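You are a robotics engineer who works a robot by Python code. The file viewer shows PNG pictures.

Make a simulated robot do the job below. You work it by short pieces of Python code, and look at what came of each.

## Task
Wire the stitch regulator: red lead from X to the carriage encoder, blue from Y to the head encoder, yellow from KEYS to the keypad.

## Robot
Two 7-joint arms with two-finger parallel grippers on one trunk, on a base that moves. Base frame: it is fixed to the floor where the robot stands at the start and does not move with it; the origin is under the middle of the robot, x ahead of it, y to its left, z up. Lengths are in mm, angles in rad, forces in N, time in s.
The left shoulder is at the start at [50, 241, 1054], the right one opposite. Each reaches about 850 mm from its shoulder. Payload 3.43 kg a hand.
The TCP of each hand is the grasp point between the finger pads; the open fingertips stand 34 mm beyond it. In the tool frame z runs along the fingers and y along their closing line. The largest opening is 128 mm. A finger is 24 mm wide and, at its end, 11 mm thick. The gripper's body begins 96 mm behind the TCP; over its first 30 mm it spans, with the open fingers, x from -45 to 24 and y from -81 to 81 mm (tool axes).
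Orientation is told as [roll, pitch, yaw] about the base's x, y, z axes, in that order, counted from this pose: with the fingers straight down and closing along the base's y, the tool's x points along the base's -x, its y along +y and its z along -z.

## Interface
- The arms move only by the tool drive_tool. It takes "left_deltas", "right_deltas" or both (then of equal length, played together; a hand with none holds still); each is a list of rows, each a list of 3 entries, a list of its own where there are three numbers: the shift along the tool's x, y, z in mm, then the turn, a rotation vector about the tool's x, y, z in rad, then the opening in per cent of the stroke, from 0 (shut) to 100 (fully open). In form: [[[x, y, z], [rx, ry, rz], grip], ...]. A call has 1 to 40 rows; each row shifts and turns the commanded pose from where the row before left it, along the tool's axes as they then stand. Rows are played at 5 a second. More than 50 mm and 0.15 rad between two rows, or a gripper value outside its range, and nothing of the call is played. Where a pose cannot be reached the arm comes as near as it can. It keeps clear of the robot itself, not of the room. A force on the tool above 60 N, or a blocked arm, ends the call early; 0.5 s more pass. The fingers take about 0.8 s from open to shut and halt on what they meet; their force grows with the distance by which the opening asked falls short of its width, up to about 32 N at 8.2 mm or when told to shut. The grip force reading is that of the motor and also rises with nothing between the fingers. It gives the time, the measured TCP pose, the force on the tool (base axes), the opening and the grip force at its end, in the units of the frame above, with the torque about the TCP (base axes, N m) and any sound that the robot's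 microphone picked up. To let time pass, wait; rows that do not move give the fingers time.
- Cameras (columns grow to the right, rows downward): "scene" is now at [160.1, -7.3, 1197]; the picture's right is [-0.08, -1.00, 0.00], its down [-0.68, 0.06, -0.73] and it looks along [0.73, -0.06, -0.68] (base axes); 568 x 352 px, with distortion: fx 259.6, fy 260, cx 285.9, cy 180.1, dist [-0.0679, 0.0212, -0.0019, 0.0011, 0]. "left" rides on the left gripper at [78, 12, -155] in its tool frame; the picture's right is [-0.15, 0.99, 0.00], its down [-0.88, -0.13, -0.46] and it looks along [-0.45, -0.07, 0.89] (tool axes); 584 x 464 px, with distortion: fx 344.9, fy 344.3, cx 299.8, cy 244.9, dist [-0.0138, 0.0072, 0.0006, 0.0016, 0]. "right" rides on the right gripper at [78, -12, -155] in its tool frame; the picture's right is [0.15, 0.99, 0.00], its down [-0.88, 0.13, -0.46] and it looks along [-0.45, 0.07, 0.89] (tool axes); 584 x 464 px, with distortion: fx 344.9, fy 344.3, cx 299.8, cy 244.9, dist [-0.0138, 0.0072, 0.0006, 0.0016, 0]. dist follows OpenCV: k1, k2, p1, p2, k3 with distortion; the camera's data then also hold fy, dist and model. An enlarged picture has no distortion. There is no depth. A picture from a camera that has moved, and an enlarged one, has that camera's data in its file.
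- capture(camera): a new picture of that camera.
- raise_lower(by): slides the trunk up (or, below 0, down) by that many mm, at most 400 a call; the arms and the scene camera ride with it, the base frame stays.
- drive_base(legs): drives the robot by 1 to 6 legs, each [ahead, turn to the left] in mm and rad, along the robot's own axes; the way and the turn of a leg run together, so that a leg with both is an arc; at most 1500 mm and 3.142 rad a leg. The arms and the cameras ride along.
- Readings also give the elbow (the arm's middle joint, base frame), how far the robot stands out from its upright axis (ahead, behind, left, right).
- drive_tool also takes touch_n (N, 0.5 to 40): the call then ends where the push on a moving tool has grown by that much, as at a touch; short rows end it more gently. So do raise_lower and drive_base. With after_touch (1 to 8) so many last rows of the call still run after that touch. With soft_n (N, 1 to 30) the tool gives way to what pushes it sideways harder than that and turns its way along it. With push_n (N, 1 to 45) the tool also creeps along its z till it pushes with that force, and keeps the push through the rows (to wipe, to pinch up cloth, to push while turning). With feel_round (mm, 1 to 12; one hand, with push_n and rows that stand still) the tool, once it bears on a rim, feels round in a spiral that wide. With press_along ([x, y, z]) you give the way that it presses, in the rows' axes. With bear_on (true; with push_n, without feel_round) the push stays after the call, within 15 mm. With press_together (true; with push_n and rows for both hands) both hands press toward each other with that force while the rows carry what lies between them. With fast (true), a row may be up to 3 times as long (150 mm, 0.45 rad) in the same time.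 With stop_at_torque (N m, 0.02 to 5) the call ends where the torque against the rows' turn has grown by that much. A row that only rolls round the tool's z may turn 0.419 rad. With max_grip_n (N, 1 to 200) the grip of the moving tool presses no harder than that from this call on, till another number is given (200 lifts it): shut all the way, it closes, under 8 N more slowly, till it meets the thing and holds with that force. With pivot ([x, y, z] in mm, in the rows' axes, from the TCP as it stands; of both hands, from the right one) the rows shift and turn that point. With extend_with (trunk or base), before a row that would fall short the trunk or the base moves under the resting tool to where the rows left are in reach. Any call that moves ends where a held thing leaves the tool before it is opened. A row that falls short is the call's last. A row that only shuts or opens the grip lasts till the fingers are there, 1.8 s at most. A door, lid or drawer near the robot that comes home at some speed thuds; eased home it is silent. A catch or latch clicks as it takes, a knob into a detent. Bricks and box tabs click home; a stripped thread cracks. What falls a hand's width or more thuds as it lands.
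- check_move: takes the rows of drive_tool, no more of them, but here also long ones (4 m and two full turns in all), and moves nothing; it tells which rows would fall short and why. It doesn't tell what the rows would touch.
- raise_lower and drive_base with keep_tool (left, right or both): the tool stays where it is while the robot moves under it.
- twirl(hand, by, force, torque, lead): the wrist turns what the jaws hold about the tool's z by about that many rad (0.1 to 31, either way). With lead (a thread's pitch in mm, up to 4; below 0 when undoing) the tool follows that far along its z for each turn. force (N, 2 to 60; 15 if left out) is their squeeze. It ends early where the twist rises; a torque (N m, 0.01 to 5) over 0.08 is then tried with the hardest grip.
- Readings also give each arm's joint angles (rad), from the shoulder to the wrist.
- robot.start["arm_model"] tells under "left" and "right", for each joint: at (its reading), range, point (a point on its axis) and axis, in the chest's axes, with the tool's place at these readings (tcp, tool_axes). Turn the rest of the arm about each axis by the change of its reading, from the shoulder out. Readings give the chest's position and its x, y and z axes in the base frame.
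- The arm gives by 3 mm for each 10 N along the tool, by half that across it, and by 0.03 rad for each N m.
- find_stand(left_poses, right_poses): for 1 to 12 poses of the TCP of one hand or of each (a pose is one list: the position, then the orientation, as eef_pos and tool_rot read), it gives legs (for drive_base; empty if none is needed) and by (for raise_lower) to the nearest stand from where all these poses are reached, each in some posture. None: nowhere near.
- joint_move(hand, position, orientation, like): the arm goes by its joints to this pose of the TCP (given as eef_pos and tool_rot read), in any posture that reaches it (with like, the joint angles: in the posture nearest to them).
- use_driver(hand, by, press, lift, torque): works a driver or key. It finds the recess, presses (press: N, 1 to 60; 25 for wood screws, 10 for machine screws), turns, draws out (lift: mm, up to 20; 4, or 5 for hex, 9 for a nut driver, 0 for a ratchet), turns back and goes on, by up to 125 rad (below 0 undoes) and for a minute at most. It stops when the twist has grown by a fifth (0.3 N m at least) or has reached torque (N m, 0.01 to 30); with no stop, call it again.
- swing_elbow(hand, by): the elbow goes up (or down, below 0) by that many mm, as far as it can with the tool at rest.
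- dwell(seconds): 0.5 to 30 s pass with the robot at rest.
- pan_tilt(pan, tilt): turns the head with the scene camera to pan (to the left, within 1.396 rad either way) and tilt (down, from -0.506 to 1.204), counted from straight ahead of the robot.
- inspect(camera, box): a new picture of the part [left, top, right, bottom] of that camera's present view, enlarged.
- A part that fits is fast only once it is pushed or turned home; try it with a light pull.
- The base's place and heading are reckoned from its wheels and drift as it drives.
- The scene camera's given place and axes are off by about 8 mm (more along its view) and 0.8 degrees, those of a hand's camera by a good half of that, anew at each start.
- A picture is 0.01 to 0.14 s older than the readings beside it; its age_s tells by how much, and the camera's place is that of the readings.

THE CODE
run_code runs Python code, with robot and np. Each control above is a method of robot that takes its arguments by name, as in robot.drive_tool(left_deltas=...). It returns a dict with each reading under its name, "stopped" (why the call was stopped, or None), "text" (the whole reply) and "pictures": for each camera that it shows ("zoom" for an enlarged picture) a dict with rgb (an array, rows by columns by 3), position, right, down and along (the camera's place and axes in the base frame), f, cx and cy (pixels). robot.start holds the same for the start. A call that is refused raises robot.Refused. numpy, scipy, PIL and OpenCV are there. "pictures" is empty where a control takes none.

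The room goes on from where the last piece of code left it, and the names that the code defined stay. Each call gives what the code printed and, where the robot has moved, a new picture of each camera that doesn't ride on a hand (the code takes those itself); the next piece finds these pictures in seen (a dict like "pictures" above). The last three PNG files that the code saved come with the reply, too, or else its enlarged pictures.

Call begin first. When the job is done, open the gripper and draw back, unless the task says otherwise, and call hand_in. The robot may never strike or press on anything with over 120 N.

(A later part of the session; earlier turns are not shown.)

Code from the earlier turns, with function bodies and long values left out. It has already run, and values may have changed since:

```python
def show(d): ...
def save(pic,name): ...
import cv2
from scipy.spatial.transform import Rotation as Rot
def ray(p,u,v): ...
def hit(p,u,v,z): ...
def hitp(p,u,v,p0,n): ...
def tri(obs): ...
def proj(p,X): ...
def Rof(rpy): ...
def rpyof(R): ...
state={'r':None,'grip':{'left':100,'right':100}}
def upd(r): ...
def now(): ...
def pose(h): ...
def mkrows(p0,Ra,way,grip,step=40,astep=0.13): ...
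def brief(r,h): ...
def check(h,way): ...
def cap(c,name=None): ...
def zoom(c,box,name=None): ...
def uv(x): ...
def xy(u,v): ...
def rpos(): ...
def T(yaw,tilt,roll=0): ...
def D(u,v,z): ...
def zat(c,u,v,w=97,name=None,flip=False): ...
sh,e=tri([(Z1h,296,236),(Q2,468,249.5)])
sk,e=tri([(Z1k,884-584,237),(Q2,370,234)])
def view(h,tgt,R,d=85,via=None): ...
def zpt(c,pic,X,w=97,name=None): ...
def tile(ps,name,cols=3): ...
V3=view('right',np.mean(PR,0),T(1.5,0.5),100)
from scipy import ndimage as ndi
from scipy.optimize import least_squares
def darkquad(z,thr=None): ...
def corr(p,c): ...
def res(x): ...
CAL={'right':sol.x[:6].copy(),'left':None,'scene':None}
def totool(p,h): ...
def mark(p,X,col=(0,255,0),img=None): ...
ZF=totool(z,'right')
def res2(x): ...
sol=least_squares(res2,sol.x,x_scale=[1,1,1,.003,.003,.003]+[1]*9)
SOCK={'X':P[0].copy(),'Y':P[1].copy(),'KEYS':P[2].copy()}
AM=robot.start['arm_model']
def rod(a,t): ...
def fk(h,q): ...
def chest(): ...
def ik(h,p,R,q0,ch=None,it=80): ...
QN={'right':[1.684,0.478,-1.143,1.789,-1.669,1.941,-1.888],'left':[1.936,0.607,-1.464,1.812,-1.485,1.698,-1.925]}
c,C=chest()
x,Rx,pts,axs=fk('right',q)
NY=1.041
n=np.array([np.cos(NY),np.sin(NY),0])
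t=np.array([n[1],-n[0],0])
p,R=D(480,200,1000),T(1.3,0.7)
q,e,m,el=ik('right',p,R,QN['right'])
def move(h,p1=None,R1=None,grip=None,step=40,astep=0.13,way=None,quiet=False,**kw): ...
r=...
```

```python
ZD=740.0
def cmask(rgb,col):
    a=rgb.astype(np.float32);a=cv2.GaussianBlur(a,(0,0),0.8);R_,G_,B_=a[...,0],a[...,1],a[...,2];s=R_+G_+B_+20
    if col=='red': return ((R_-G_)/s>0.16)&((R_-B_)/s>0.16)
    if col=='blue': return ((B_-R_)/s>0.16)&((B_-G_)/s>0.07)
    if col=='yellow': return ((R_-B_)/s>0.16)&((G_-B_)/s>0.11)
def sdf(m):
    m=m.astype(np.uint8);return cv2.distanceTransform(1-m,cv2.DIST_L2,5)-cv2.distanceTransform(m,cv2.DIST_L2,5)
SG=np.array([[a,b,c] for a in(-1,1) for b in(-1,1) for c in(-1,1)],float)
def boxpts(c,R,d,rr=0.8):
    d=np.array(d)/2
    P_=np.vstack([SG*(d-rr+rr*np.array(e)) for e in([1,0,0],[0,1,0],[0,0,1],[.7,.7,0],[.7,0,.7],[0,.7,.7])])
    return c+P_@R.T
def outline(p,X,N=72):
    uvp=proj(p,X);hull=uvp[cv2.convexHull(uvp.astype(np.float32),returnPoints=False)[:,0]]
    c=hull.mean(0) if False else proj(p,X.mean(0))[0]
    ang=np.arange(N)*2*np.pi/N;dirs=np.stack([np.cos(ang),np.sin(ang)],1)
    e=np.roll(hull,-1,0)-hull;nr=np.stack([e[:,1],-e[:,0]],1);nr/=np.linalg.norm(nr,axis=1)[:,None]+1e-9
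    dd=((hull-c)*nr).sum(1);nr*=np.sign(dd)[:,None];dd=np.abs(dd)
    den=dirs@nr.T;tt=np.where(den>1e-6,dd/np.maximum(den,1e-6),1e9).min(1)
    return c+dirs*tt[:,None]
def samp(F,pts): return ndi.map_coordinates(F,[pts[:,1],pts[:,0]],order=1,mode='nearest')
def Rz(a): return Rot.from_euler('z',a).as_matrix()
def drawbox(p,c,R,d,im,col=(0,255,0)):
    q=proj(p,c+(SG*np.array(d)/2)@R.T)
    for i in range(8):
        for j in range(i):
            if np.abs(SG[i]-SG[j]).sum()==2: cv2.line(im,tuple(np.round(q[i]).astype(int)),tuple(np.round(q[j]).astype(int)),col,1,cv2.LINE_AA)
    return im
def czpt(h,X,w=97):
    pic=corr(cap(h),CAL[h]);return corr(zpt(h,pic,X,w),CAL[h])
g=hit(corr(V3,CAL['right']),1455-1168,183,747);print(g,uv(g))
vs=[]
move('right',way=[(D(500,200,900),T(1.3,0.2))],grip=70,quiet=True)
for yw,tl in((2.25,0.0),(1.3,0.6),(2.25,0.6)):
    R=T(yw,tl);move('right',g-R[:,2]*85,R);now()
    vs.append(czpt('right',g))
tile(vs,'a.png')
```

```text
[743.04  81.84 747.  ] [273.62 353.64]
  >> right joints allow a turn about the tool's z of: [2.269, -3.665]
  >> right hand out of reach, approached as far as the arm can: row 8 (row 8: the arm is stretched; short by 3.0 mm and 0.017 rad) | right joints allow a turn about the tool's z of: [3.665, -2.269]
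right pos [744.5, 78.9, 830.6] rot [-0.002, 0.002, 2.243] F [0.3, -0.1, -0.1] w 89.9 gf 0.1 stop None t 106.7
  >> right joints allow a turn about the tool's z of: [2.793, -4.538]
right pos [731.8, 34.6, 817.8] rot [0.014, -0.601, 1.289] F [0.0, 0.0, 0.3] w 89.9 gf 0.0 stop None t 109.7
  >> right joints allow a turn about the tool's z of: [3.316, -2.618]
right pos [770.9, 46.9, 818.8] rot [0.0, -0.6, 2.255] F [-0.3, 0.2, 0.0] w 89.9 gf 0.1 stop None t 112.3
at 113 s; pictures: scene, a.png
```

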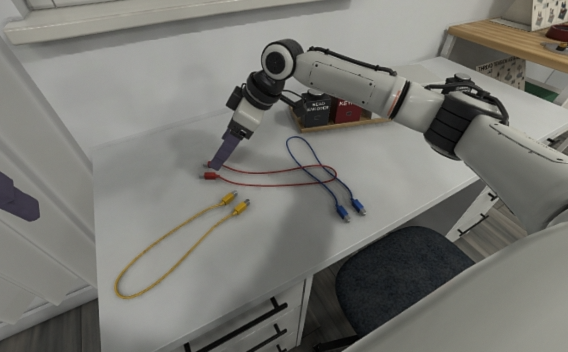

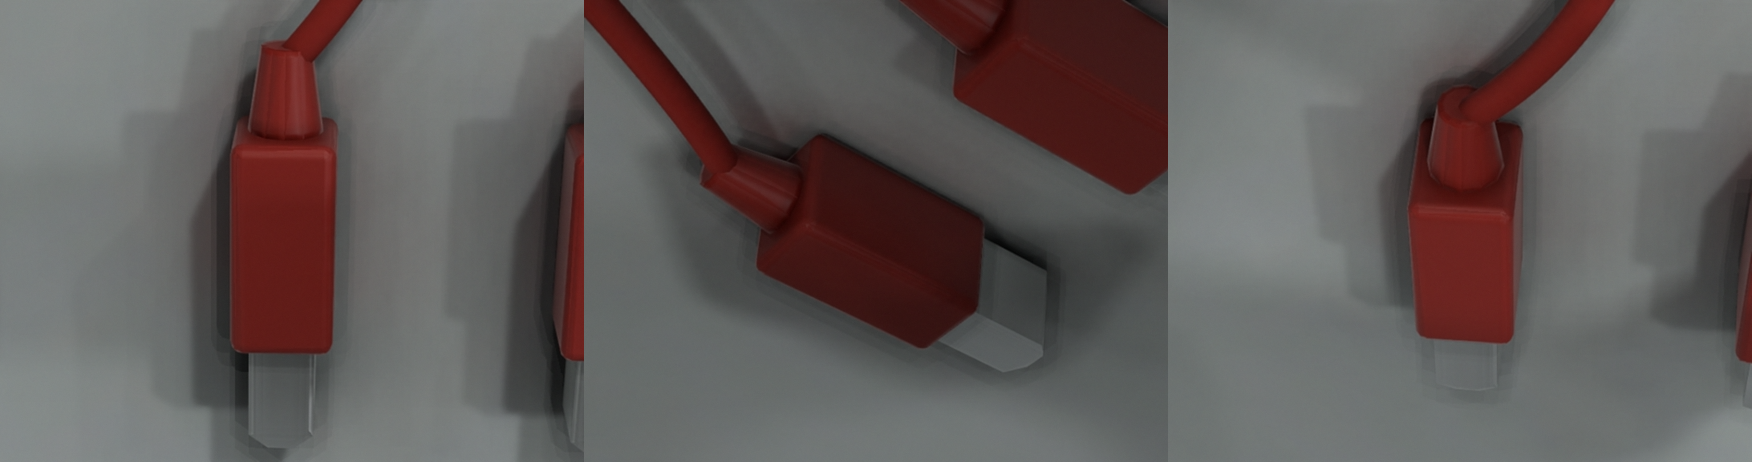

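```python
Fs=[sdf(cmask(v['rgb'],'red')) for v in vs]
def f(x):
    o=[]
    for k,(v,F) in enumerate(zip(vs,Fs)):
        c=x[:3]+x[7+3*k:10+3*k]
        o+=list(samp(F,outline(v,boxpts(c,Rz(x[3]),x[4:7]))))
    return np.r_[o,x[7:]*3]
s=least_squares(f,np.r_[g,2.2,25,12,14,np.zeros(9)],loss='cauchy',f_scale=6,x_scale=[1,1,1,.05]+[1]*12,diff_step=None)
s=least_squares(f,s.x,loss='cauchy',f_scale=2,x_scale=[1,1,1,.05]+[1]*12)
print(s.x)
x=s.x
tile([drawbox(v,x[:3]+x[7+3*k:10+3*k],Rz(x[3]),x[4:7],v['rgb'].copy()) for k,v in enumerate(vs)],'a.png')
Rp=Rz(x[3]);v=vs[1];c=x[:3]+x[10:13]
for (u,w_) in[(985,238),(1047,270),(976,313),(1043,341)]:
    print(Rp.T@(hitp(v,u-584,w_,c+Rp[:,1]*4.1,Rp[:,1])-c))
for (u,w_) in[(250,353),(316,353),(250,432),(313,432),(275,447),(290,447)]:
    print(Rp.T@(hit(vs[0],u,w_,x[2]+x[9]+5.9)-x[:3]-x[7:10]))
```

```text
[743.76  80.29 750.14   2.38  25.23  11.97  13.96   1.24   1.66   0.43
  -0.08   0.23  -1.07   0.84  -0.77  -1.05]
[13.91  4.1  -5.84]
[23.86  4.1  -5.96]
[13.52  4.1   5.99]
[23.96  4.1   5.11]
[12.92 -3.73  5.9 ]
[12.73  4.22  5.9 ]
[23.29 -3.73  5.9 ]
[23.1  4.   5.9]
[25.23 -0.65  5.9 ]
[25.18  1.19  5.9 ]
at 113 s; pictures: a.png
```

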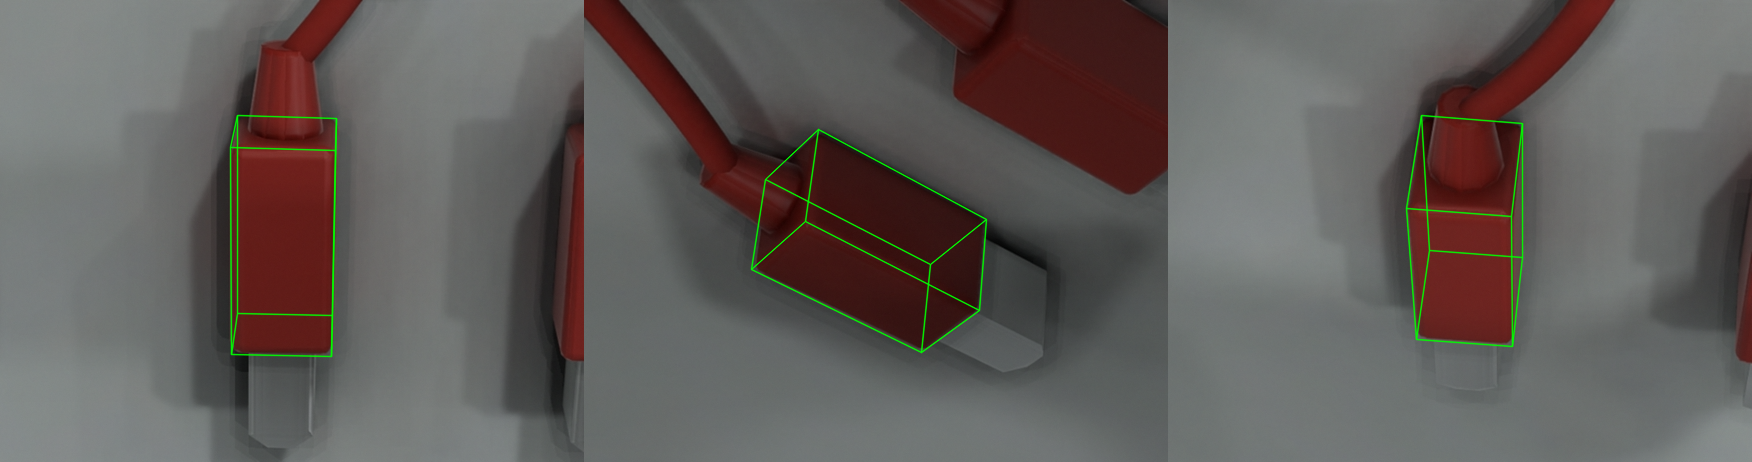

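```python
KZ=np.array([0,0,1.])
def dirv(a): return np.array([np.cos(a),np.sin(a),0])
def grasp_pose(c,yaw,tilt,back=9,clear=1.5):
    R=T(yaw,tilt);low=np.array([c[0],c[1],ZD+clear])-dirv(yaw)*back
    return low-R@np.array([12,0,34.]),R
def settle(h,p,R,tol=0.5,it=3,**kw):
    for i in range(it):
        now();p0,R0_=pose(h)
        if np.linalg.norm(p0-p)<tol and np.linalg.norm(Rot.from_matrix(R0_.T@R).as_rotvec())<0.006: break
        move(h,p,R,quiet=True,**kw)
    return pose(h)
_old=move
def move(h,p1=None,R1=None,grip=None,step=40,astep=0.13,way=None,quiet=False,**kw):
    p,R=pose(h)
    if grip is not None: state['grip'][h]=grip
    if way is None: way=[(p if p1 is None else p1,R1)]
    rows=mkrows(p,R,way,state['grip'][h],step,astep)
    for i in range(0,len(rows),40):
        r=upd(robot.drive_tool(**{h+'_deltas':rows[i:i+40]},**kw))
        if r['stopped']: break
    extra=[l for l in r['text'].split('\n') if not any(l.startswith(k) for k in('clock','left_','right_','trunk tr','robot x','stands','chest','head pan','right joints allow','left joints allow'))]
    e=np.linalg.norm(pose(h)[0]-np.array(way[-1][0]))
    if extra: print('  >>',' | '.join(extra)[:400])
    if e>5 and 'touch_n' not in kw: print('  !! short by',round(e,1),r[h+'_joint angles'])
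    if not quiet: brief(r,h)
    return r
def gripto(h,g,**kw):
    state['grip'][h]=g
    r=upd(robot.drive_tool(**{h+'_deltas':[[[0,0,0],[0,0,0],g]]*2},**kw));brief(r,h);return r
c=np.array([744.4,80.6,747]);yp=2.38
p,R=grasp_pose(c,yp,0.6)
move('right',p+KZ*25,R,grip=19);settle('right',p+KZ*25,R)
z1=czpt('right',c+KZ*10,130)
move('right',p,R,step=8,touch_n=6);settle('right',p,R,touch_n=6)
z2=czpt('right',c,130)
tile([z1,z2],'a.png')
```

```text
right pos [760.6, 68.4, 801.6] rot [0.004, -0.597, 2.379] F [-0.1, 0.3, 0.0] w 24.6 gf 0.1 stop None t 113.9
right pos [755.2, 66.9, 775.5] rot [0.002, -0.596, 2.381] F [-1.2, -0.5, 0.4] w 24.6 gf 0.0 stop None t 118.4
at 122 s; pictures: scene, a.png
```

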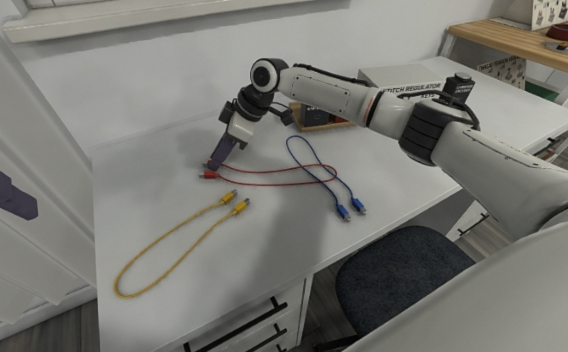

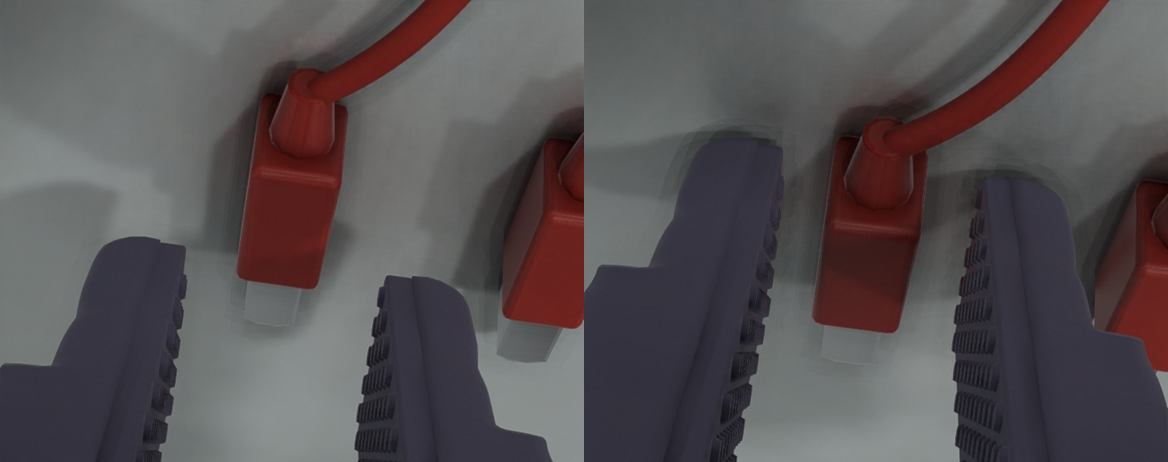

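```python
gripto('right',0)
p,R=pose('right')
move('right',p+KZ*60,R,step=15)
z1=zat('right',290,215,130)
Wc=D(690,170,747)
pw,Rw=grasp_pose(Wc,NY,0.6)
move('right',way=[(D(480,260,850),T(1.7,0.6)),(pw+KZ*50,Rw)],step=20,astep=0.08)
z2=zat('right',290,215,130)
tile([z1,z2,cap('right')],'a.png')
```

```text
right pos [759.0, 68.8, 777.3] rot [0.007, -0.602, 2.367] F [0.0, -0.4, 0.7] w 11.2 gf 32.1 stop None t 122.8
right pos [759.3, 69.9, 837.4] rot [0.007, -0.602, 2.37] F [-0.2, -0.7, 0.8] w 11.2 gf 32.3 stop None t 124.1
right pos [1089.3, -222.7, 825.8] rot [-0.006, -0.602, 1.045] F [-0.1, 0.4, -0.4] w 11.1 gf 31.5 stop None t 129.2
at 129 s; pictures: scene, a.png
```

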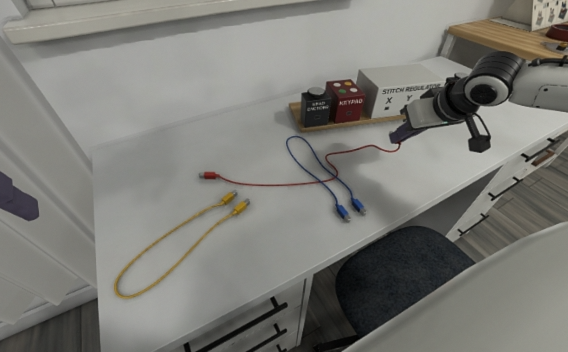

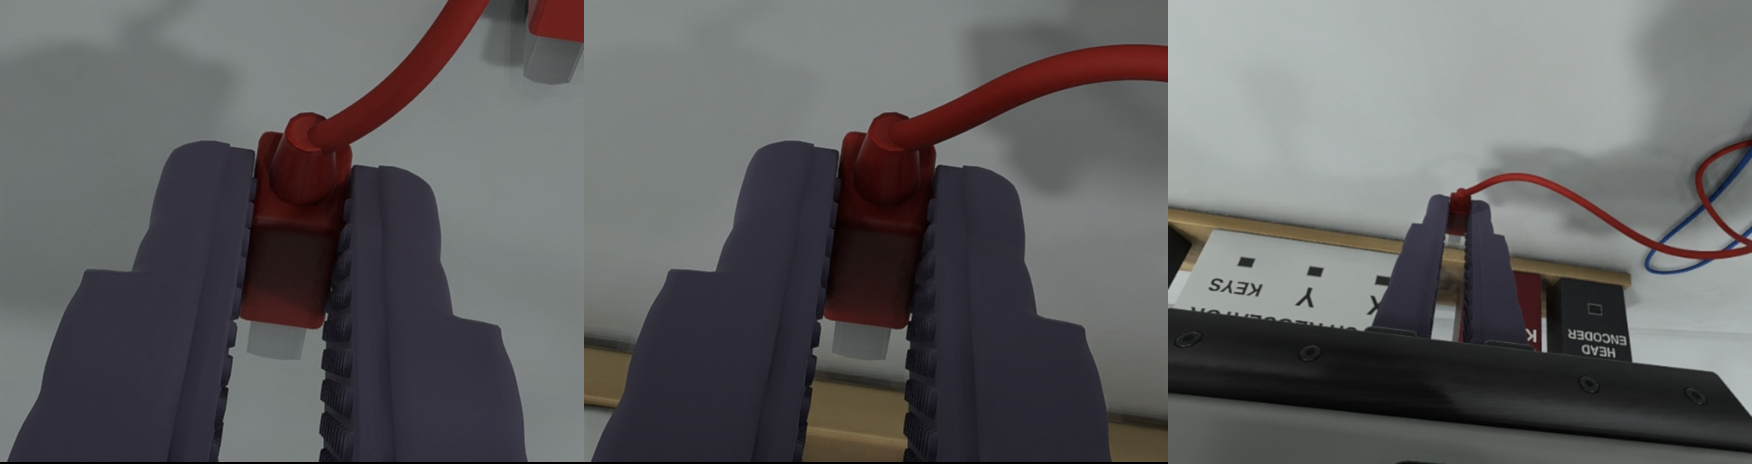

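```python
def fitplug(z,col,c0,yaw0,flat,zc=None):
    F=sdf(cmask(z['rgb'],col));d=[25.2,14,12] if flat else [25.2,12,14]
    zc=ZC+d[2]/2 if zc is None else zc
    f=lambda x: samp(F,outline(z,boxpts(np.array([x[0],x[1],zc]),Rz(x[2]),d)))
    s=least_squares(f,[c0[0],c0[1],yaw0],loss='cauchy',f_scale=12,x_scale=[1,1,.05])
    s=least_squares(f,s.x,loss='cauchy',f_scale=2,x_scale=[1,1,.05])
    return np.array([s.x[0],s.x[1],zc]),s.x[2],s.cost,d
ZC=742.5
def measure(h,col,c0,yaw0,name='a.png',w=110):
    now();z=czpt(h,c0,w)
    m=ndi.distance_transform_edt(cmask(z['rgb'],col));m=ndi.gaussian_filter(m,8)
    yy,xx=np.mgrid[:m.shape[0],:m.shape[1]];u0,v0=proj(z,c0)[0]
    k=np.argmax(m-0.04*np.hypot(xx-u0,yy-v0));v,u=np.unravel_index(k,m.shape)
    c1=hit(z,u,v,ZC+6.5);out=[]
    for flat in(False,True):
        out.append(min([fitplug(z,col,c1,yaw0+dy,flat) for dy in(-0.5,0,0.5)],key=lambda o:o[2]))
    for o,nm in zip(out,('upright','flat')): print(nm,o[0],'yaw %.3f cost %.0f'%(o[1],o[2]),'uv',uv(o[0]))
    if name: tile([drawbox(z,o[0],Rz(o[1]),o[3],z['rgb'].copy()) for o in out]+[cap(h)],name)
    return out
move('right',pw+KZ*4,Rw,step=10);settle('right',pw+KZ*0.5,Rw)
gripto('right',19)
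move('right',pw+KZ*30,Rw,step=15)
R=T(NY,0);move('right',Wc+KZ*70+n*20,R)
o=measure('right','red',Wc,NY)
```

```text
right pos [1083.4, -222.3, 781.7] rot [-0.005, -0.606, 1.05] F [-0.3, 0.1, -0.1] w 11.4 gf 31.8 stop None t 130.7
right pos [1085.7, -221.4, 775.2] rot [0.002, -0.601, 1.033] F [-0.8, -0.7, -0.2] w 24.3 gf 0.1 stop None t 134.4
right pos [1085.3, -221.3, 807.6] rot [0.004, -0.602, 1.042] F [0.2, -0.3, 0.3] w 24.3 gf 0.1 stop None t 135.4
right pos [1104.9, -189.5, 816.6] rot [-0.004, 0.005, 1.046] F [-0.8, 0.1, 0.0] w 24.3 gf 0.1 stop None t 137.2
upright [1092.11 -214.    749.5 ] yaw 0.046 cost 358 uv [688.96 161.62]
flat [1092.45 -213.82  748.5 ] yaw 0.067 cost 190 uv [689.24 161.89]
at 138 s; pictures: scene, a.png
```

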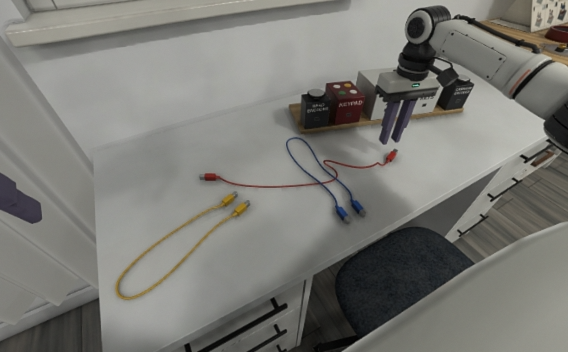

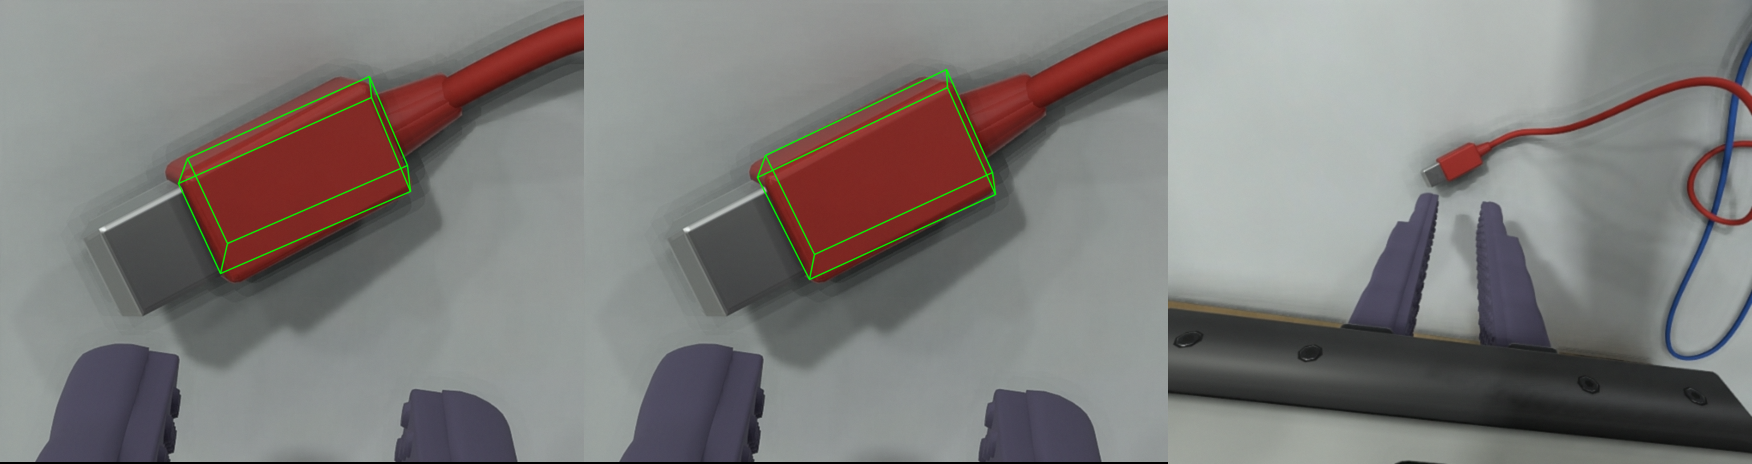

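```python
DIM=np.array([25.2,14,12.])   # plug frame: x axis, y wide, z thin
def PR_(yaw,pitch,roll): return Rot.from_euler('xyz',[roll,pitch,yaw]).as_matrix()
def shellpts(c,R):
    P_=[[x,y,z] for x in(12.6,23.5) for y in(-5.85,5.85) for z in(-4,4)]+[[25.5,y,z] for y in(-5.85,5.85) for z in(-1,1)]
    return c+np.array(P_)@R.T
def drawplug(z,c,R,im=None):
    im=z['rgb'].copy() if im is None else im
    drawbox(z,c,R,DIM,im);drawbox(z,c+R[:,0]*18.05,R,[10.9,11.7,8],im,(255,255,0));return im
def fit6(vs,col,c0,yaw0,rolls=(0,0.5,-0.5,1.57),name='a.png'):
    Fs=[sdf(cmask(v['rgb'],col)) for v in vs];K=len(vs)
    def f(x):
        o=[];R=PR_(*x[3:6])
        for k,(v,F) in enumerate(zip(vs,Fs)):
            o+=list(samp(F,outline(v,boxpts(x[:3]+x[6+3*k:9+3*k],R,DIM))))
        return np.r_[o,x[6:]*2.5,x[4]*10]
    best=[]
    xs=[1,1,1,.05,.05,.05]+[1]*(3*K)
    for ro in rolls:
        s=least_squares(f,np.r_[c0,yaw0,0,ro,np.zeros(3*K)],loss='soft_l1',f_scale=5,x_scale=xs,max_nfev=40)
        s=least_squares(f,s.x,loss='cauchy',f_scale=2,x_scale=xs,max_nfev=40);best.append(s)
    best.sort(key=lambda s:s.cost);x=best[0].x
    print('costs',[(round(s.cost),round(s.x[5],2)) for s in best])
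    c=x[:3]+x[6:].reshape(-1,3).mean(0)
    print('c',c,'uv',uv(c),'yaw %.3f pitch %.3f roll %.3f'%tuple(x[3:6]))
    if name: tile([drawplug(v,x[:3]+x[6+3*k:9+3*k],PR_(*x[3:6])) for k,v in enumerate(vs)],name)
    return c,x[3],x[4],x[5]
c0=o[1][0];vs=[czpt('right',c0,110)]
for yw,tl in((0.06,0.6),(0.5,0.3)):
    R=T(yw,tl);move('right',c0-R[:,2]*80+KZ*5,R,grip=35);now();vs.append(czpt('right',c0,110))
f6=fit6(vs,'red',c0,0.06)
print(state['r']['right_joint angles'])
```

```text
right pos [1049.5, -217.9, 820.9] rot [0.006, -0.603, 0.056] F [0.2, 0.0, -0.4] w 45.4 gf 0.0 stop None t 139.8
right pos [1071.7, -223.7, 830.5] rot [-0.001, -0.305, 0.502] F [0.3, -0.3, 0.1] w 45.4 gf 0.0 stop None t 142.0
costs [(275, np.float64(-0.06)), (287, np.float64(-0.04)), (336, np.float64(1.32)), (716, np.float64(0.46))]
c [1092.91 -213.92  751.46] uv [689.71 161.91] yaw 0.049 pitch -0.291 roll -0.064
[1.117, 1.433, -1.082, 1.822, 1.243, -1.503, 1.169]
at 142 s; pictures: scene, a.png
```

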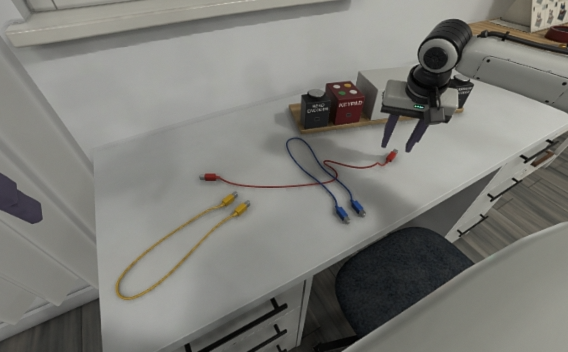

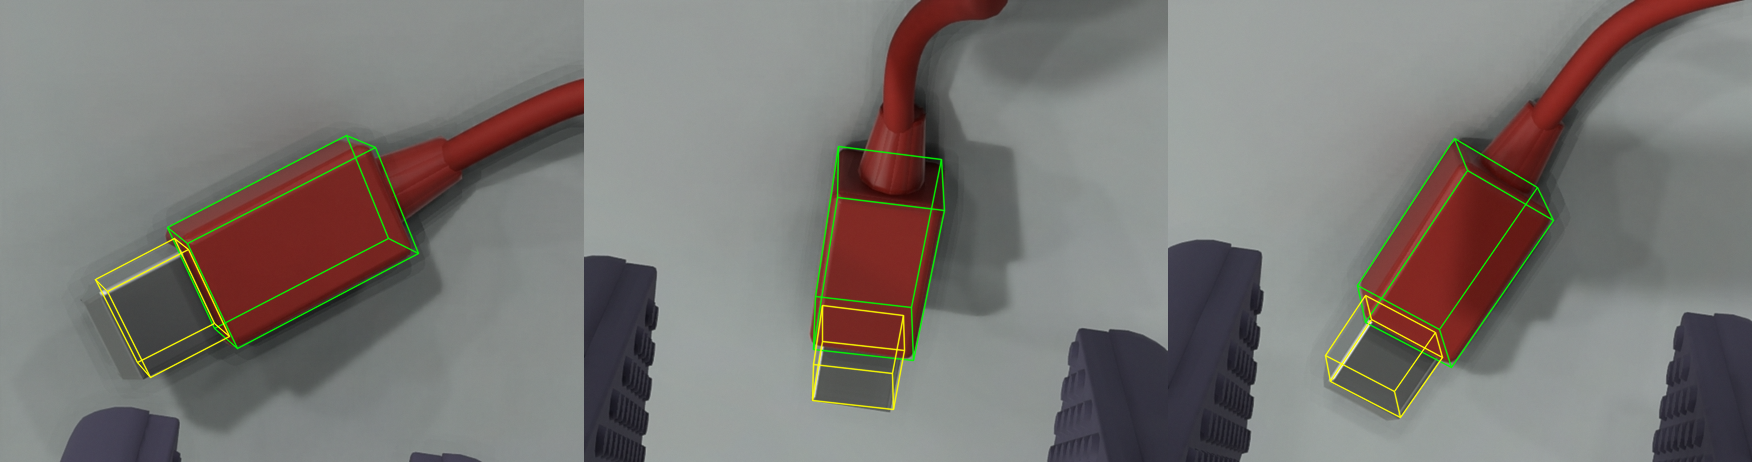

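```python
def grasp6(c,yaw,pitch,tau,back=9,down=5,roll=0):
    Rp=PR_(yaw,pitch,roll);R=Rp@T(0,tau);low=np.array(c)+Rp@np.array([-back,0,-down]);low[2]-=(ZC-ZD)*0.7
    low[2]=max(low[2],ZD+1.2)
    return low-R@np.array([12,0,34.]),R
p,R=grasp6(f6[0],f6[1],f6[2],0.55);print(p,rpyof(R))
move('right',p+KZ*25,R,grip=22);settle('right',p+KZ*25,R)
z1=czpt('right',f6[0]+KZ*10,130)
move('right',p+KZ*5,R,step=7);settle('right',p,R,step=3)
z2=czpt('right',f6[0],130)
tile([z1,z2],'a.png');brief(state['r'],'right')
```

```text
[1068.4  -215.13  773.94] [-0.   -0.84  0.05]
right pos [1066.6, -215.0, 798.7] rot [0.006, -0.839, 0.041] F [0.5, 0.4, -0.5] w 28.3 gf 0.0 stop None t 144.0
right pos [1067.4, -214.9, 778.3] rot [-0.002, -0.841, 0.053] F [-0.3, 0.6, 0.0] w 28.3 gf 0.1 stop None t 148.4
right pos [1069.0, -214.5, 774.5] rot [-0.002, -0.843, 0.047] F [0.1, 0.3, 0.6] w 28.3 gf 0.1 stop None t 151.6
at 152 s; pictures: scene, a.png
```

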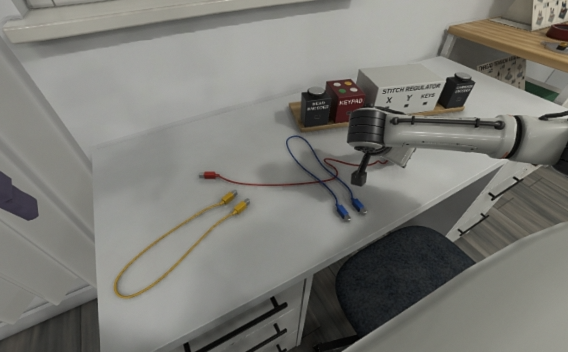

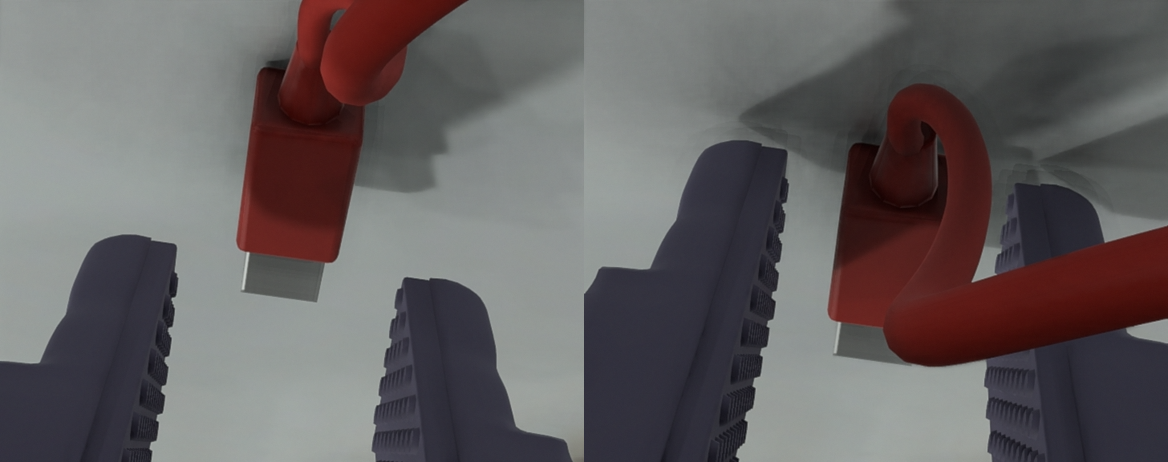

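```python
gripto('right',0)
p,R=pose('right')
move('right',p+KZ*40,R,step=12)
Rx_=T(NY,0.55)
tipT=np.array([12,0,34.])+T(0,0.55).T@np.array([9+25.5,0,5])
print('tip in tool',tipT)
move('right',SOCK['X']-n*45-Rx_@tipT,Rx_,step=12,astep=0.06);now()
z2=corr(zat('right',290,215,110),CAL['right'])
S5=cap('scene');zs=zpt('scene',S5,SOCK['X']-n*40,95)
tile([z2,cap('right'),zs],'a.png')
```

```text
right pos [1069.0, -214.5, 774.6] rot [-0.002, -0.843, 0.047] F [-0.4, 0.0, 0.5] w 14.0 gf 32.2 stop None t 152.6
right pos [1069.0, -213.6, 814.8] rot [-0.004, -0.841, 0.045] F [0.0, 0.7, -0.4] w 14.0 gf 32.1 stop None t 153.8
tip in tool [-20.03   0.    47.77]
right pos [1180.1, -183.6, 817.9] rot [0.0, -0.555, 1.043] F [-0.5, -0.1, -0.2] w 14.0 gf 32.3 stop None t 157.9
at 158 s; pictures: scene, a.png
```

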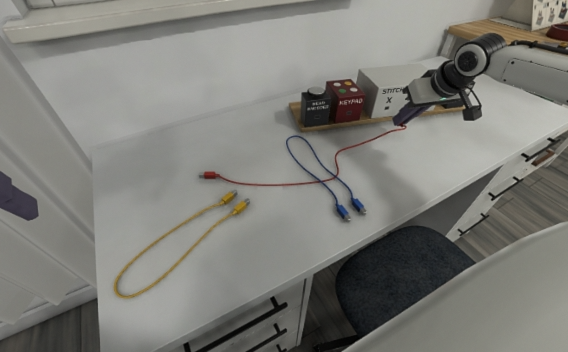

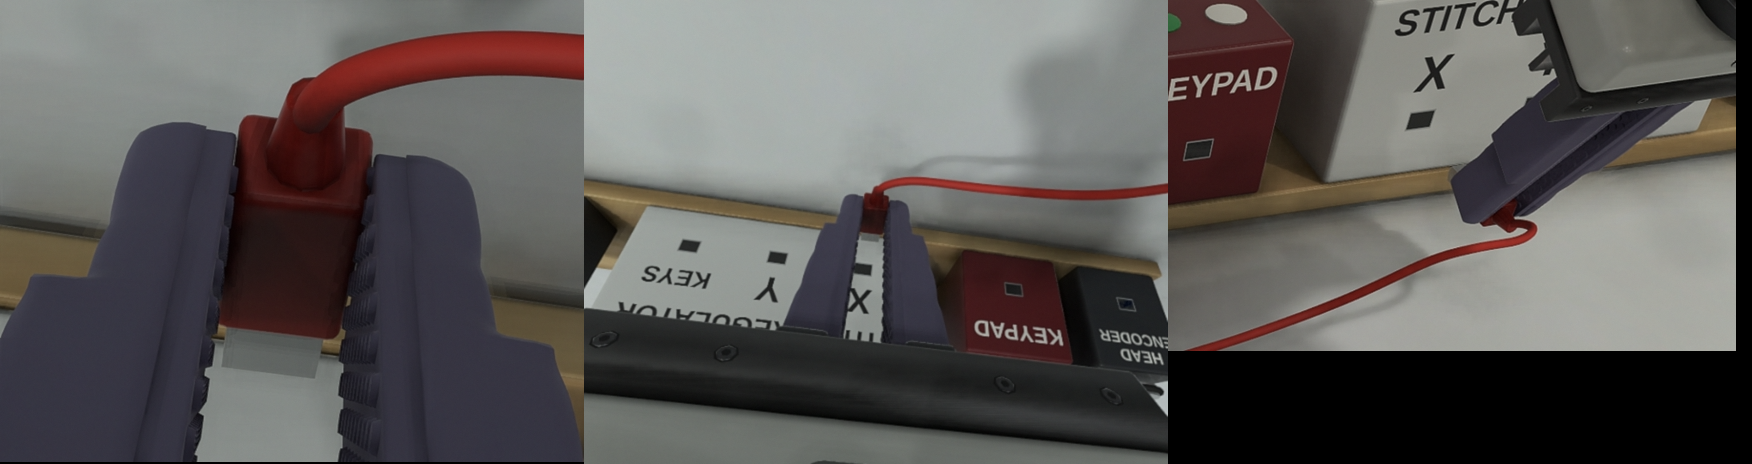

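```python
def inhand(z,pts,tau,name='a.png',back=9):
    zt=totool(z,'right');Rp0=T(0,tau).T;c0=np.array([12,0,34.])+Rp0@np.array([back,0,5])
    F=sdf(cmask(z['rgb'],pts['col']))
    def mk(x): return c0+Rp0@x[:3],Rp0@PR_(x[3],x[4],0)
    def f(x):
        c,R=mk(x)
        o=list(samp(F,outline(zt,boxpts(c,R,DIM)))*0.7)
        q=proj(zt,c+np.array([[23.5,5.85,4],[23.5,-5.85,4]])@R.T);q=q[np.argsort(q[:,0])]
        o+=list(((q-np.array(pts['shell']))*2).ravel())
        return np.r_[o,x[0]/1.5,x[2]/1.5,x[1]*2,x[3]*50,x[4]*10]
    s=least_squares(f,np.zeros(5),loss='soft_l1',f_scale=3,x_scale=[1,1,1,.05,.05])
    s=least_squares(f,s.x,loss='cauchy',f_scale=2.5,x_scale=[1,1,1,.05,.05])
    c,R=mk(s.x);print('offs',s.x[:3],'yaw %.3f pitch %.3f'%tuple(s.x[3:]),'tip',c+R[:,0]*25.5,s.cost)
    if name: tile([drawplug(zt,c,R)],name)
    return c,R
cT,RT=inhand(z2,dict(col='red',shell=[(222,367),(316,377)]),0.55)
for uvz,yw,tl in(((430,200,880),-0.1,0.6),((430,200,860),-0.1,0.8),((400,180,860),-0.1,0.7),((350,180,860),-0.1,0.7)):
    print(ik('left',D(*uvz),T(yw,tl),QN['left'])[:3],ik('left',D(*uvz),T(yw,tl),[1.5,0.9,-1.4,1.7,1.45,-1.4,0.6])[:3])
print(state['r']['left_joint angles'])
```

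```text
offs [0.95 0.52 0.54] yaw 0.004 pitch -0.029 tip [-21.5    0.63  47.16] 110.9221920652236
(array([ 1.54, -0.28, -1.42,  0.92, -1.56,  1.09, -2.99]), np.float64(114.45297084172324), np.float64(0.009999999999999787)) (array([ 1.55, -0.28, -1.43,  0.92,  1.59, -1.08, -0.23]), np.float64(3.395185429429872e-13), np.float64(0.12517897520851112))
(array([ 1.46, -0.13, -1.5 ,  1.13, -1.57,  0.81, -2.99]), np.float64(104.34107119332435), np.float64(0.009999999999999787)) (array([ 1.39, -0.14, -1.41,  1.13,  1.48, -0.87, -0.2 ]), np.float64(1.9889771120951356e-13), np.float64(0.26620846775502927))
(array([ 1.52, -0.06, -1.54,  1.27, -1.57,  0.89, -2.99]), np.float64(70.20307356777836), np.float64(0.009999999999999787)) (array([ 1.43, -0.07, -1.42,  1.27,  1.45, -0.98, -0.09]), np.float64(5.321504500807694e-13), np.float64(0.33362946383547437))
(array([ 1.52,  0.1 , -1.55,  1.44, -1.57,  0.89, -2.99]), np.float64(66.78489913999111), np.float64(0.009999999999999787)) (array([ 1.4 ,  0.09, -1.39,  1.44,  1.43, -1.01, -0.08]), np.float64(2.508022451683559e-13), np.float64(0.4931551554873741))
[1.95, 0.88, -1.386, 2.093, -1.405, 1.758, -1.906]
at 158 s; pictures: a.png
```

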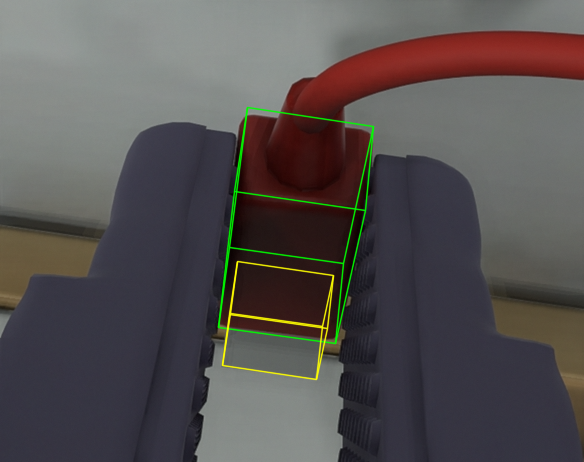

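```python
QN['left']=[1.4,0.09,-1.39,1.44,1.43,-1.01,-0.08]
p,R=D(230,170,980),T(0.1,0.7)
q,e,m,el=ik('left',p,R,QN['left']);print(q,e,m,el)
try:
    r=upd(robot.joint_move(hand='left',position=p.tolist(),orientation=rpyof(R).tolist(),like=q.tolist()));brief(r,'left');brief(r,'right');print(r['left_joint angles'],r['chest position'])
    r=move('left',D(420,230,860),T(-0.2,0.85));now()
    PLs=cap('left');zl=zpt('left',PLs,SOCK['X']-n*30,97)
    tile([PLs,zl],'a.png')
except robot.Refused as ex: print(ex)
```

```text
[ 1.63  0.44 -1.29  1.81  1.56 -1.17  0.2 ] 1.88534480324852e-13 0.7081440888684616 [ 213.1   -91.13 1073.43]
left pos [652.3, -83.9, 979.5] rot [0.0, -0.702, 0.099] F [1.0, 0.4, 0.1] w 128.0 gf 0.1 stop None t 162.9
right pos [1180.2, -183.5, 817.5] rot [-0.001, -0.555, 1.041] F [-0.8, 0.1, 0.0] w 14.0 gf 32.1 stop None t 162.9
[1.593, 0.442, -1.262, 1.819, 1.531, -1.187, 0.211] [464.1, -512.5, 1054.6]
left pos [850.0, -77.0, 861.0] rot [-0.004, -0.843, -0.196] F [0.1, -0.1, 0.1] w 128.0 gf 0.1 stop None t 164.7
at 165 s; pictures: scene, a.png
```

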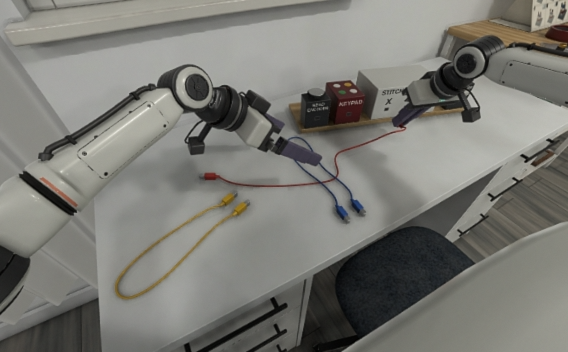

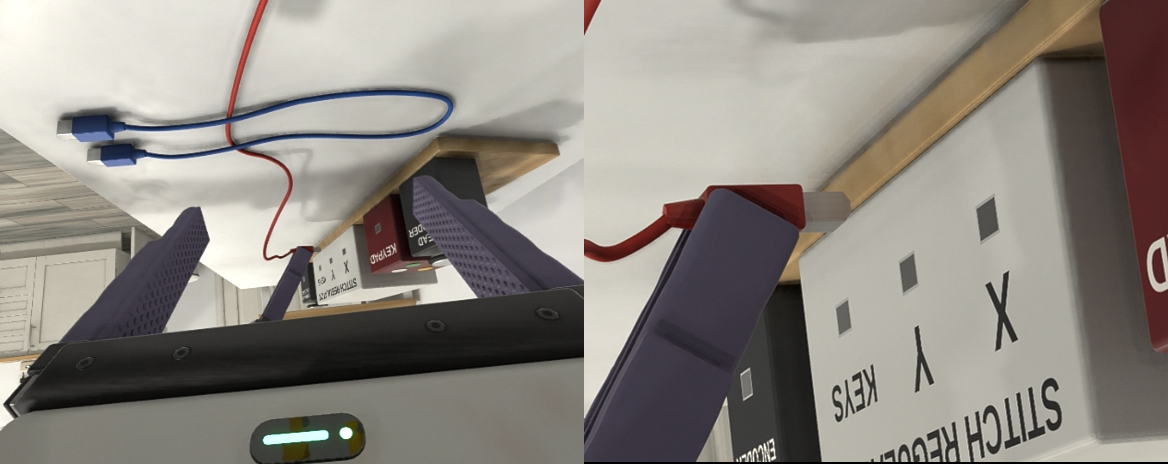

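```python
def plugworld():
    p,R=pose('right');return p+R@cT,R@RT
def tipw():
    c,R=plugworld();return c+R[:,0]*25.5
def target(S_,gap,yaw=None):
    yaw=NY if yaw is None else yaw
    R=Rz(yaw)@RT.T
    return S_-dirv(yaw)*gap-R@(cT+RT[:,0]*25.5),R
def sockdraw(z,S_,im,yaw=None):
    yaw=NY if yaw is None else yaw
    return drawbox(z,S_,Rz(yaw),[0.01,12.9,9.1],im,(0,255,255))
def up(im): return np.ascontiguousarray(im[::-1,::-1])
def look(S_,side=True,name='a.png',yaw=None):
    now();c,R=plugworld();tp=tipw()
    za=czpt('right',(tp+S_)/2,97);ims=[up(za['rgb']),up(sockdraw(za,S_,drawplug(za,c,R),yaw))]
    zb=None
    if side:
        zb=czpt('left',(tp+S_)/2-n*10,97);ims+=[up(zb['rgb']),up(sockdraw(zb,S_,drawplug(zb,c,R),yaw))]
    tile(ims,name,2);d=tp-S_;print('tip-sock along,right,up',d@n,d@t,d[2],'F',state['r']['right_mean force'])
    return za,zb
p,R=target(SOCK['X'],8)
move('right',p,R,step=6);settle('right',p,R)
za,zb=look(SOCK['X'])
```

```text
right pos [1198.2, -153.6, 817.7] rot [0.001, -0.524, 1.044] F [0.2, -0.3, 1.1] w 14.0 gf 31.8 stop None t 167.0
tip-sock along,right,up -6.094772949317705 0.03512150100136851 0.459600980262735 F [0.0, 0.08, 0.04]
at 171 s; pictures: scene, a.png
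```

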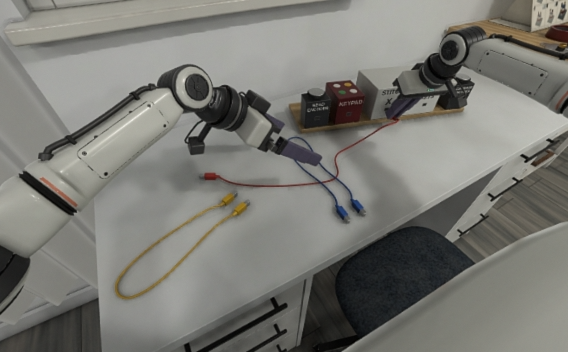

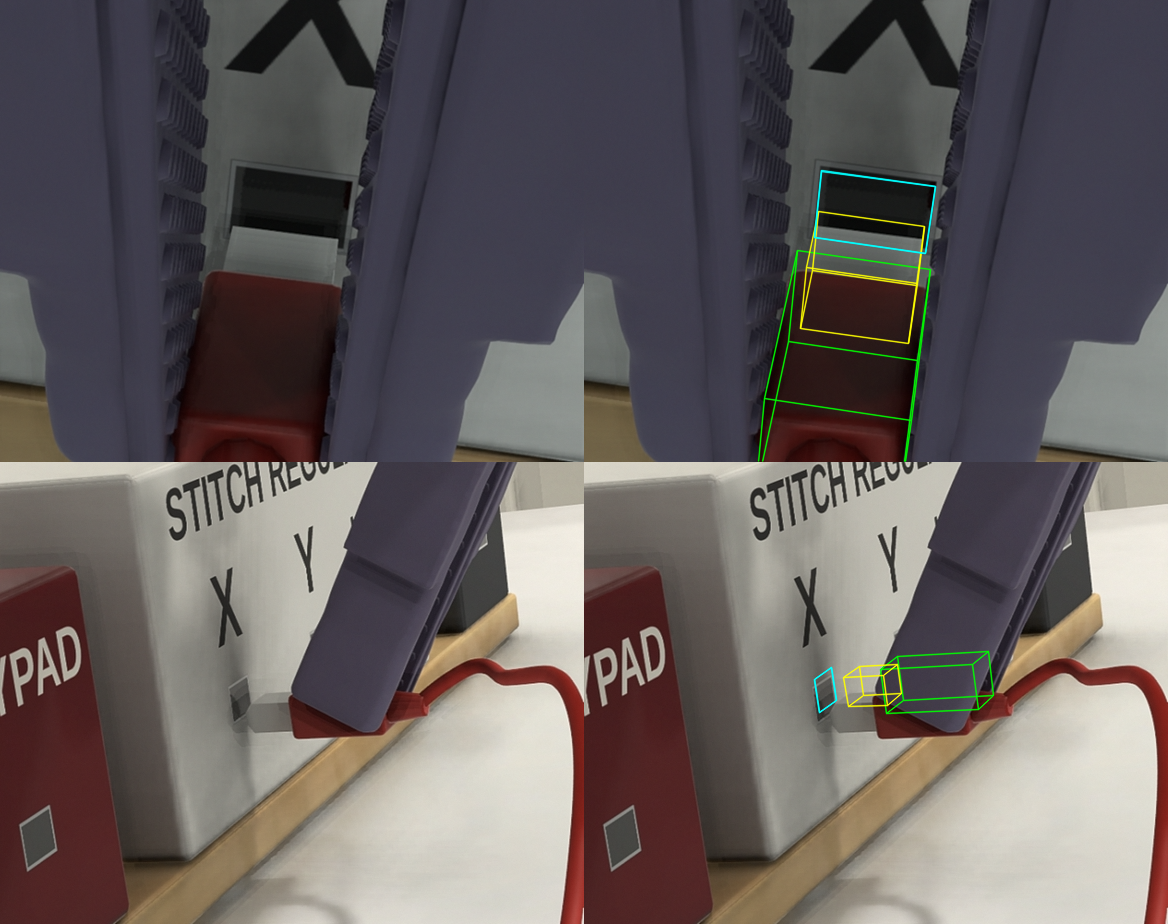

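```python
print(totool(z2,'right')['position'])
print(totool(za,'right')['position'])
r=robot.inspect(camera='right',box=[235,171,345,258]);print(r['text'],list(r.keys()))
for i in range(4):
    r=now();p_=cap('right');print(r['right_eef_pos'],r['right_tool_rot'],r['chest position'],totool(p_,'right')['position'],totool(p_,'right')['along'].round(4).tolist())
z3=zat('right',290,215,110)
tile([z2,z3],'a.png')
```

```text
[ 116.69   -5.53 -176.23]
[  79.42   -5.03 -158.74]
5.30 times; it has an f, cx and cy of its own ['stopped', 'text', '5.30 times; it has an f, cx and cy of its own', 'pictures']
[1200.3, -150.9, 817.8] [0.0, -0.523, 1.034] [464.1, -512.5, 1054.6] [  78.82  -11.13 -155.22] [-0.4515, 0.0687, 0.8896]
[1200.3, -150.9, 817.8] [0.0, -0.523, 1.034] [464.1, -512.5, 1054.6] [  78.9   -11.18 -155.26] [-0.4515, 0.0686, 0.8896]
[1200.3, -150.9, 817.8] [0.0, -0.523, 1.034] [464.1, -512.5, 1054.6] [  78.9   -11.18 -155.26] [-0.4515, 0.0686, 0.8896]
[1200.3, -150.9, 817.8] [0.0, -0.523, 1.034] [464.1, -512.5, 1054.6] [  78.9   -11.18 -155.26] [-0.4515, 0.0686, 0.8896]
at 173 s; pictures: scene, a.png
```

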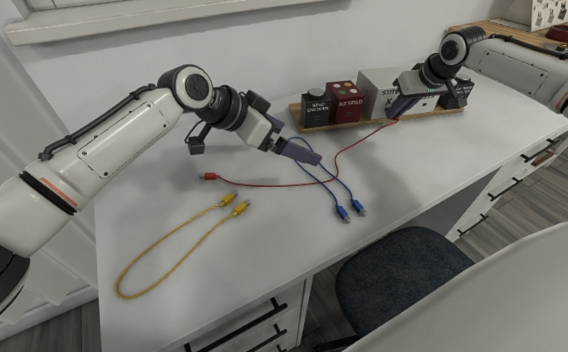

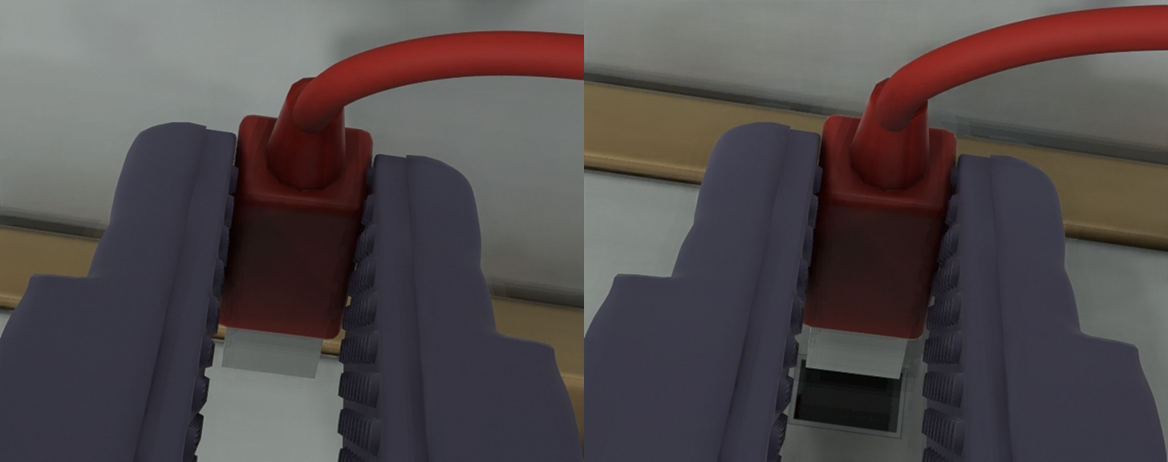

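```python
MT={'right':(np.array([78,-12,-155.]),Rot.from_matrix(np.array([[0.1483,0.9889,0],[-0.8806,0.1321,-0.4552],[-0.4502,0.0675,0.8904]]).T).as_matrix()),
    'left':(np.array([78,12,-155.]),Rot.from_matrix(np.array([[-0.1483,0.9889,0],[-0.8806,-0.1321,-0.4552],[-0.4502,-0.0675,0.8904]]).T).as_matrix())}
def campose(h,p=None):
    p=cap(h) if p is None else p
    M=Rot.from_matrix(np.stack([p['right'],p['down'],p['along']],1)).as_matrix();R=M@MT[h][1].T
    return np.array(p['position'])-R@MT[h][0],R
def totool(p,h,cal=True):
    q=dict(p);q['position']=MT[h][0].copy();M=MT[h][1];q['right'],q['down'],q['along']=M[:,0],M[:,1],M[:,2]
    return corr(q,CAL[h]) if cal else q
ZF=totool(ZF,'right',False)
sol=least_squares(res2,sol.x,x_scale=[1,1,1,.003,.003,.003]+[1]*9)
print(np.round(sol.x[:6],4).tolist());P=sol.x[6:].reshape(-1,3);print(P);print((res2(sol.x)*3))
CAL['right']=sol.x[:6].copy();SOCK={'X':P[0].copy(),'Y':P[1].copy(),'KEYS':P[2].copy()}
print(campose('right')[0],rpyof(campose('right')[1]).round(4).tolist(),pose('right')[0])
cT,RT=inhand(z3,dict(col='red',shell=[(222,367),(316,377)]),0.55,name=None)
def crop(im,u,v,w=200,h=150,k=4,grid=20,gain=1.0):
    u0,v0=int(u-w/2),int(v-h/2);u0=max(0,min(u0,im.shape[1]-w));v0=max(0,min(v0,im.shape[0]-h))
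    c=cv2.resize(np.clip(im[v0:v0+h,u0:u0+w].astype(np.float32)*gain,0,255).astype(np.uint8),None,fx=k,fy=k,interpolation=cv2.INTER_CUBIC)
    for x in range(-(-u0//grid)*grid,u0+w,grid):
        X=int((x-u0+.5)*k);cv2.line(c,(X,0),(X,10),(0,255,0),1);cv2.putText(c,str(x),(X-14,24),0,0.42,(0,255,0),1,cv2.LINE_AA)
    for y in range(-(-v0//grid)*grid,v0+h,grid):
        Y=int((y-v0+.5)*k);cv2.line(c,(0,Y),(10,Y),(0,255,0),1);cv2.putText(c,str(y),(12,Y+4),0,0.42,(0,255,0),1,cv2.LINE_AA)
    for x in range(-(-u0//grid)*grid,u0+w,grid):
        for y in range(-(-v0//grid)*grid,v0+h,grid): cv2.circle(c,(int((x-u0+.5)*k),int((y-v0+.5)*k)),1,(0,255,0),-1)
    return c
def flip(z):
    q=dict(z);H,W=z['rgb'].shape[:2];q['rgb']=up(z['rgb']);q['right']=-np.array(z['right']);q['down']=-np.array(z['down']);q['cx']=W-1-z['cx'];q['cy']=H-1-z['cy'];return q
fb=flip(zb)
tile([crop(fb['rgb'],325,245,240,140,5)],'a.png')
```

```text
[6.4237, 2.433, -2.9038, 0.007, -0.0003, -0.0103]
[[1224.29 -108.82  787.49]
 [1281.23 -142.23  787.78]
 [1338.36 -175.62  787.91]]
[-4.63  3.21 -3.68  2.65 -2.72  1.34  4.94 -7.23  4.49 -5.12  3.36 -3.15
  0.67  0.21 -0.49 -0.14 -1.86 -1.05  2.98  2.28  2.72  1.67  2.38  0.42
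 -0.38 -1.65 -1.53 -2.16 -5.52  3.15 -3.33  2.9  -1.76  1.9   6.42  2.43
 -2.9   3.52 -0.16 -5.17  2.67  0.14]
[1199.03 -151.05  817.81] [0.0016, -0.5245, 1.0337] [1200.3 -150.9  817.8]
offs [ 0.43 -0.19 -0.22] yaw 0.003 pitch -0.014 tip [-20.46  -0.11  47.87] 127.82083172518057
at 173 s; pictures: a.png
```

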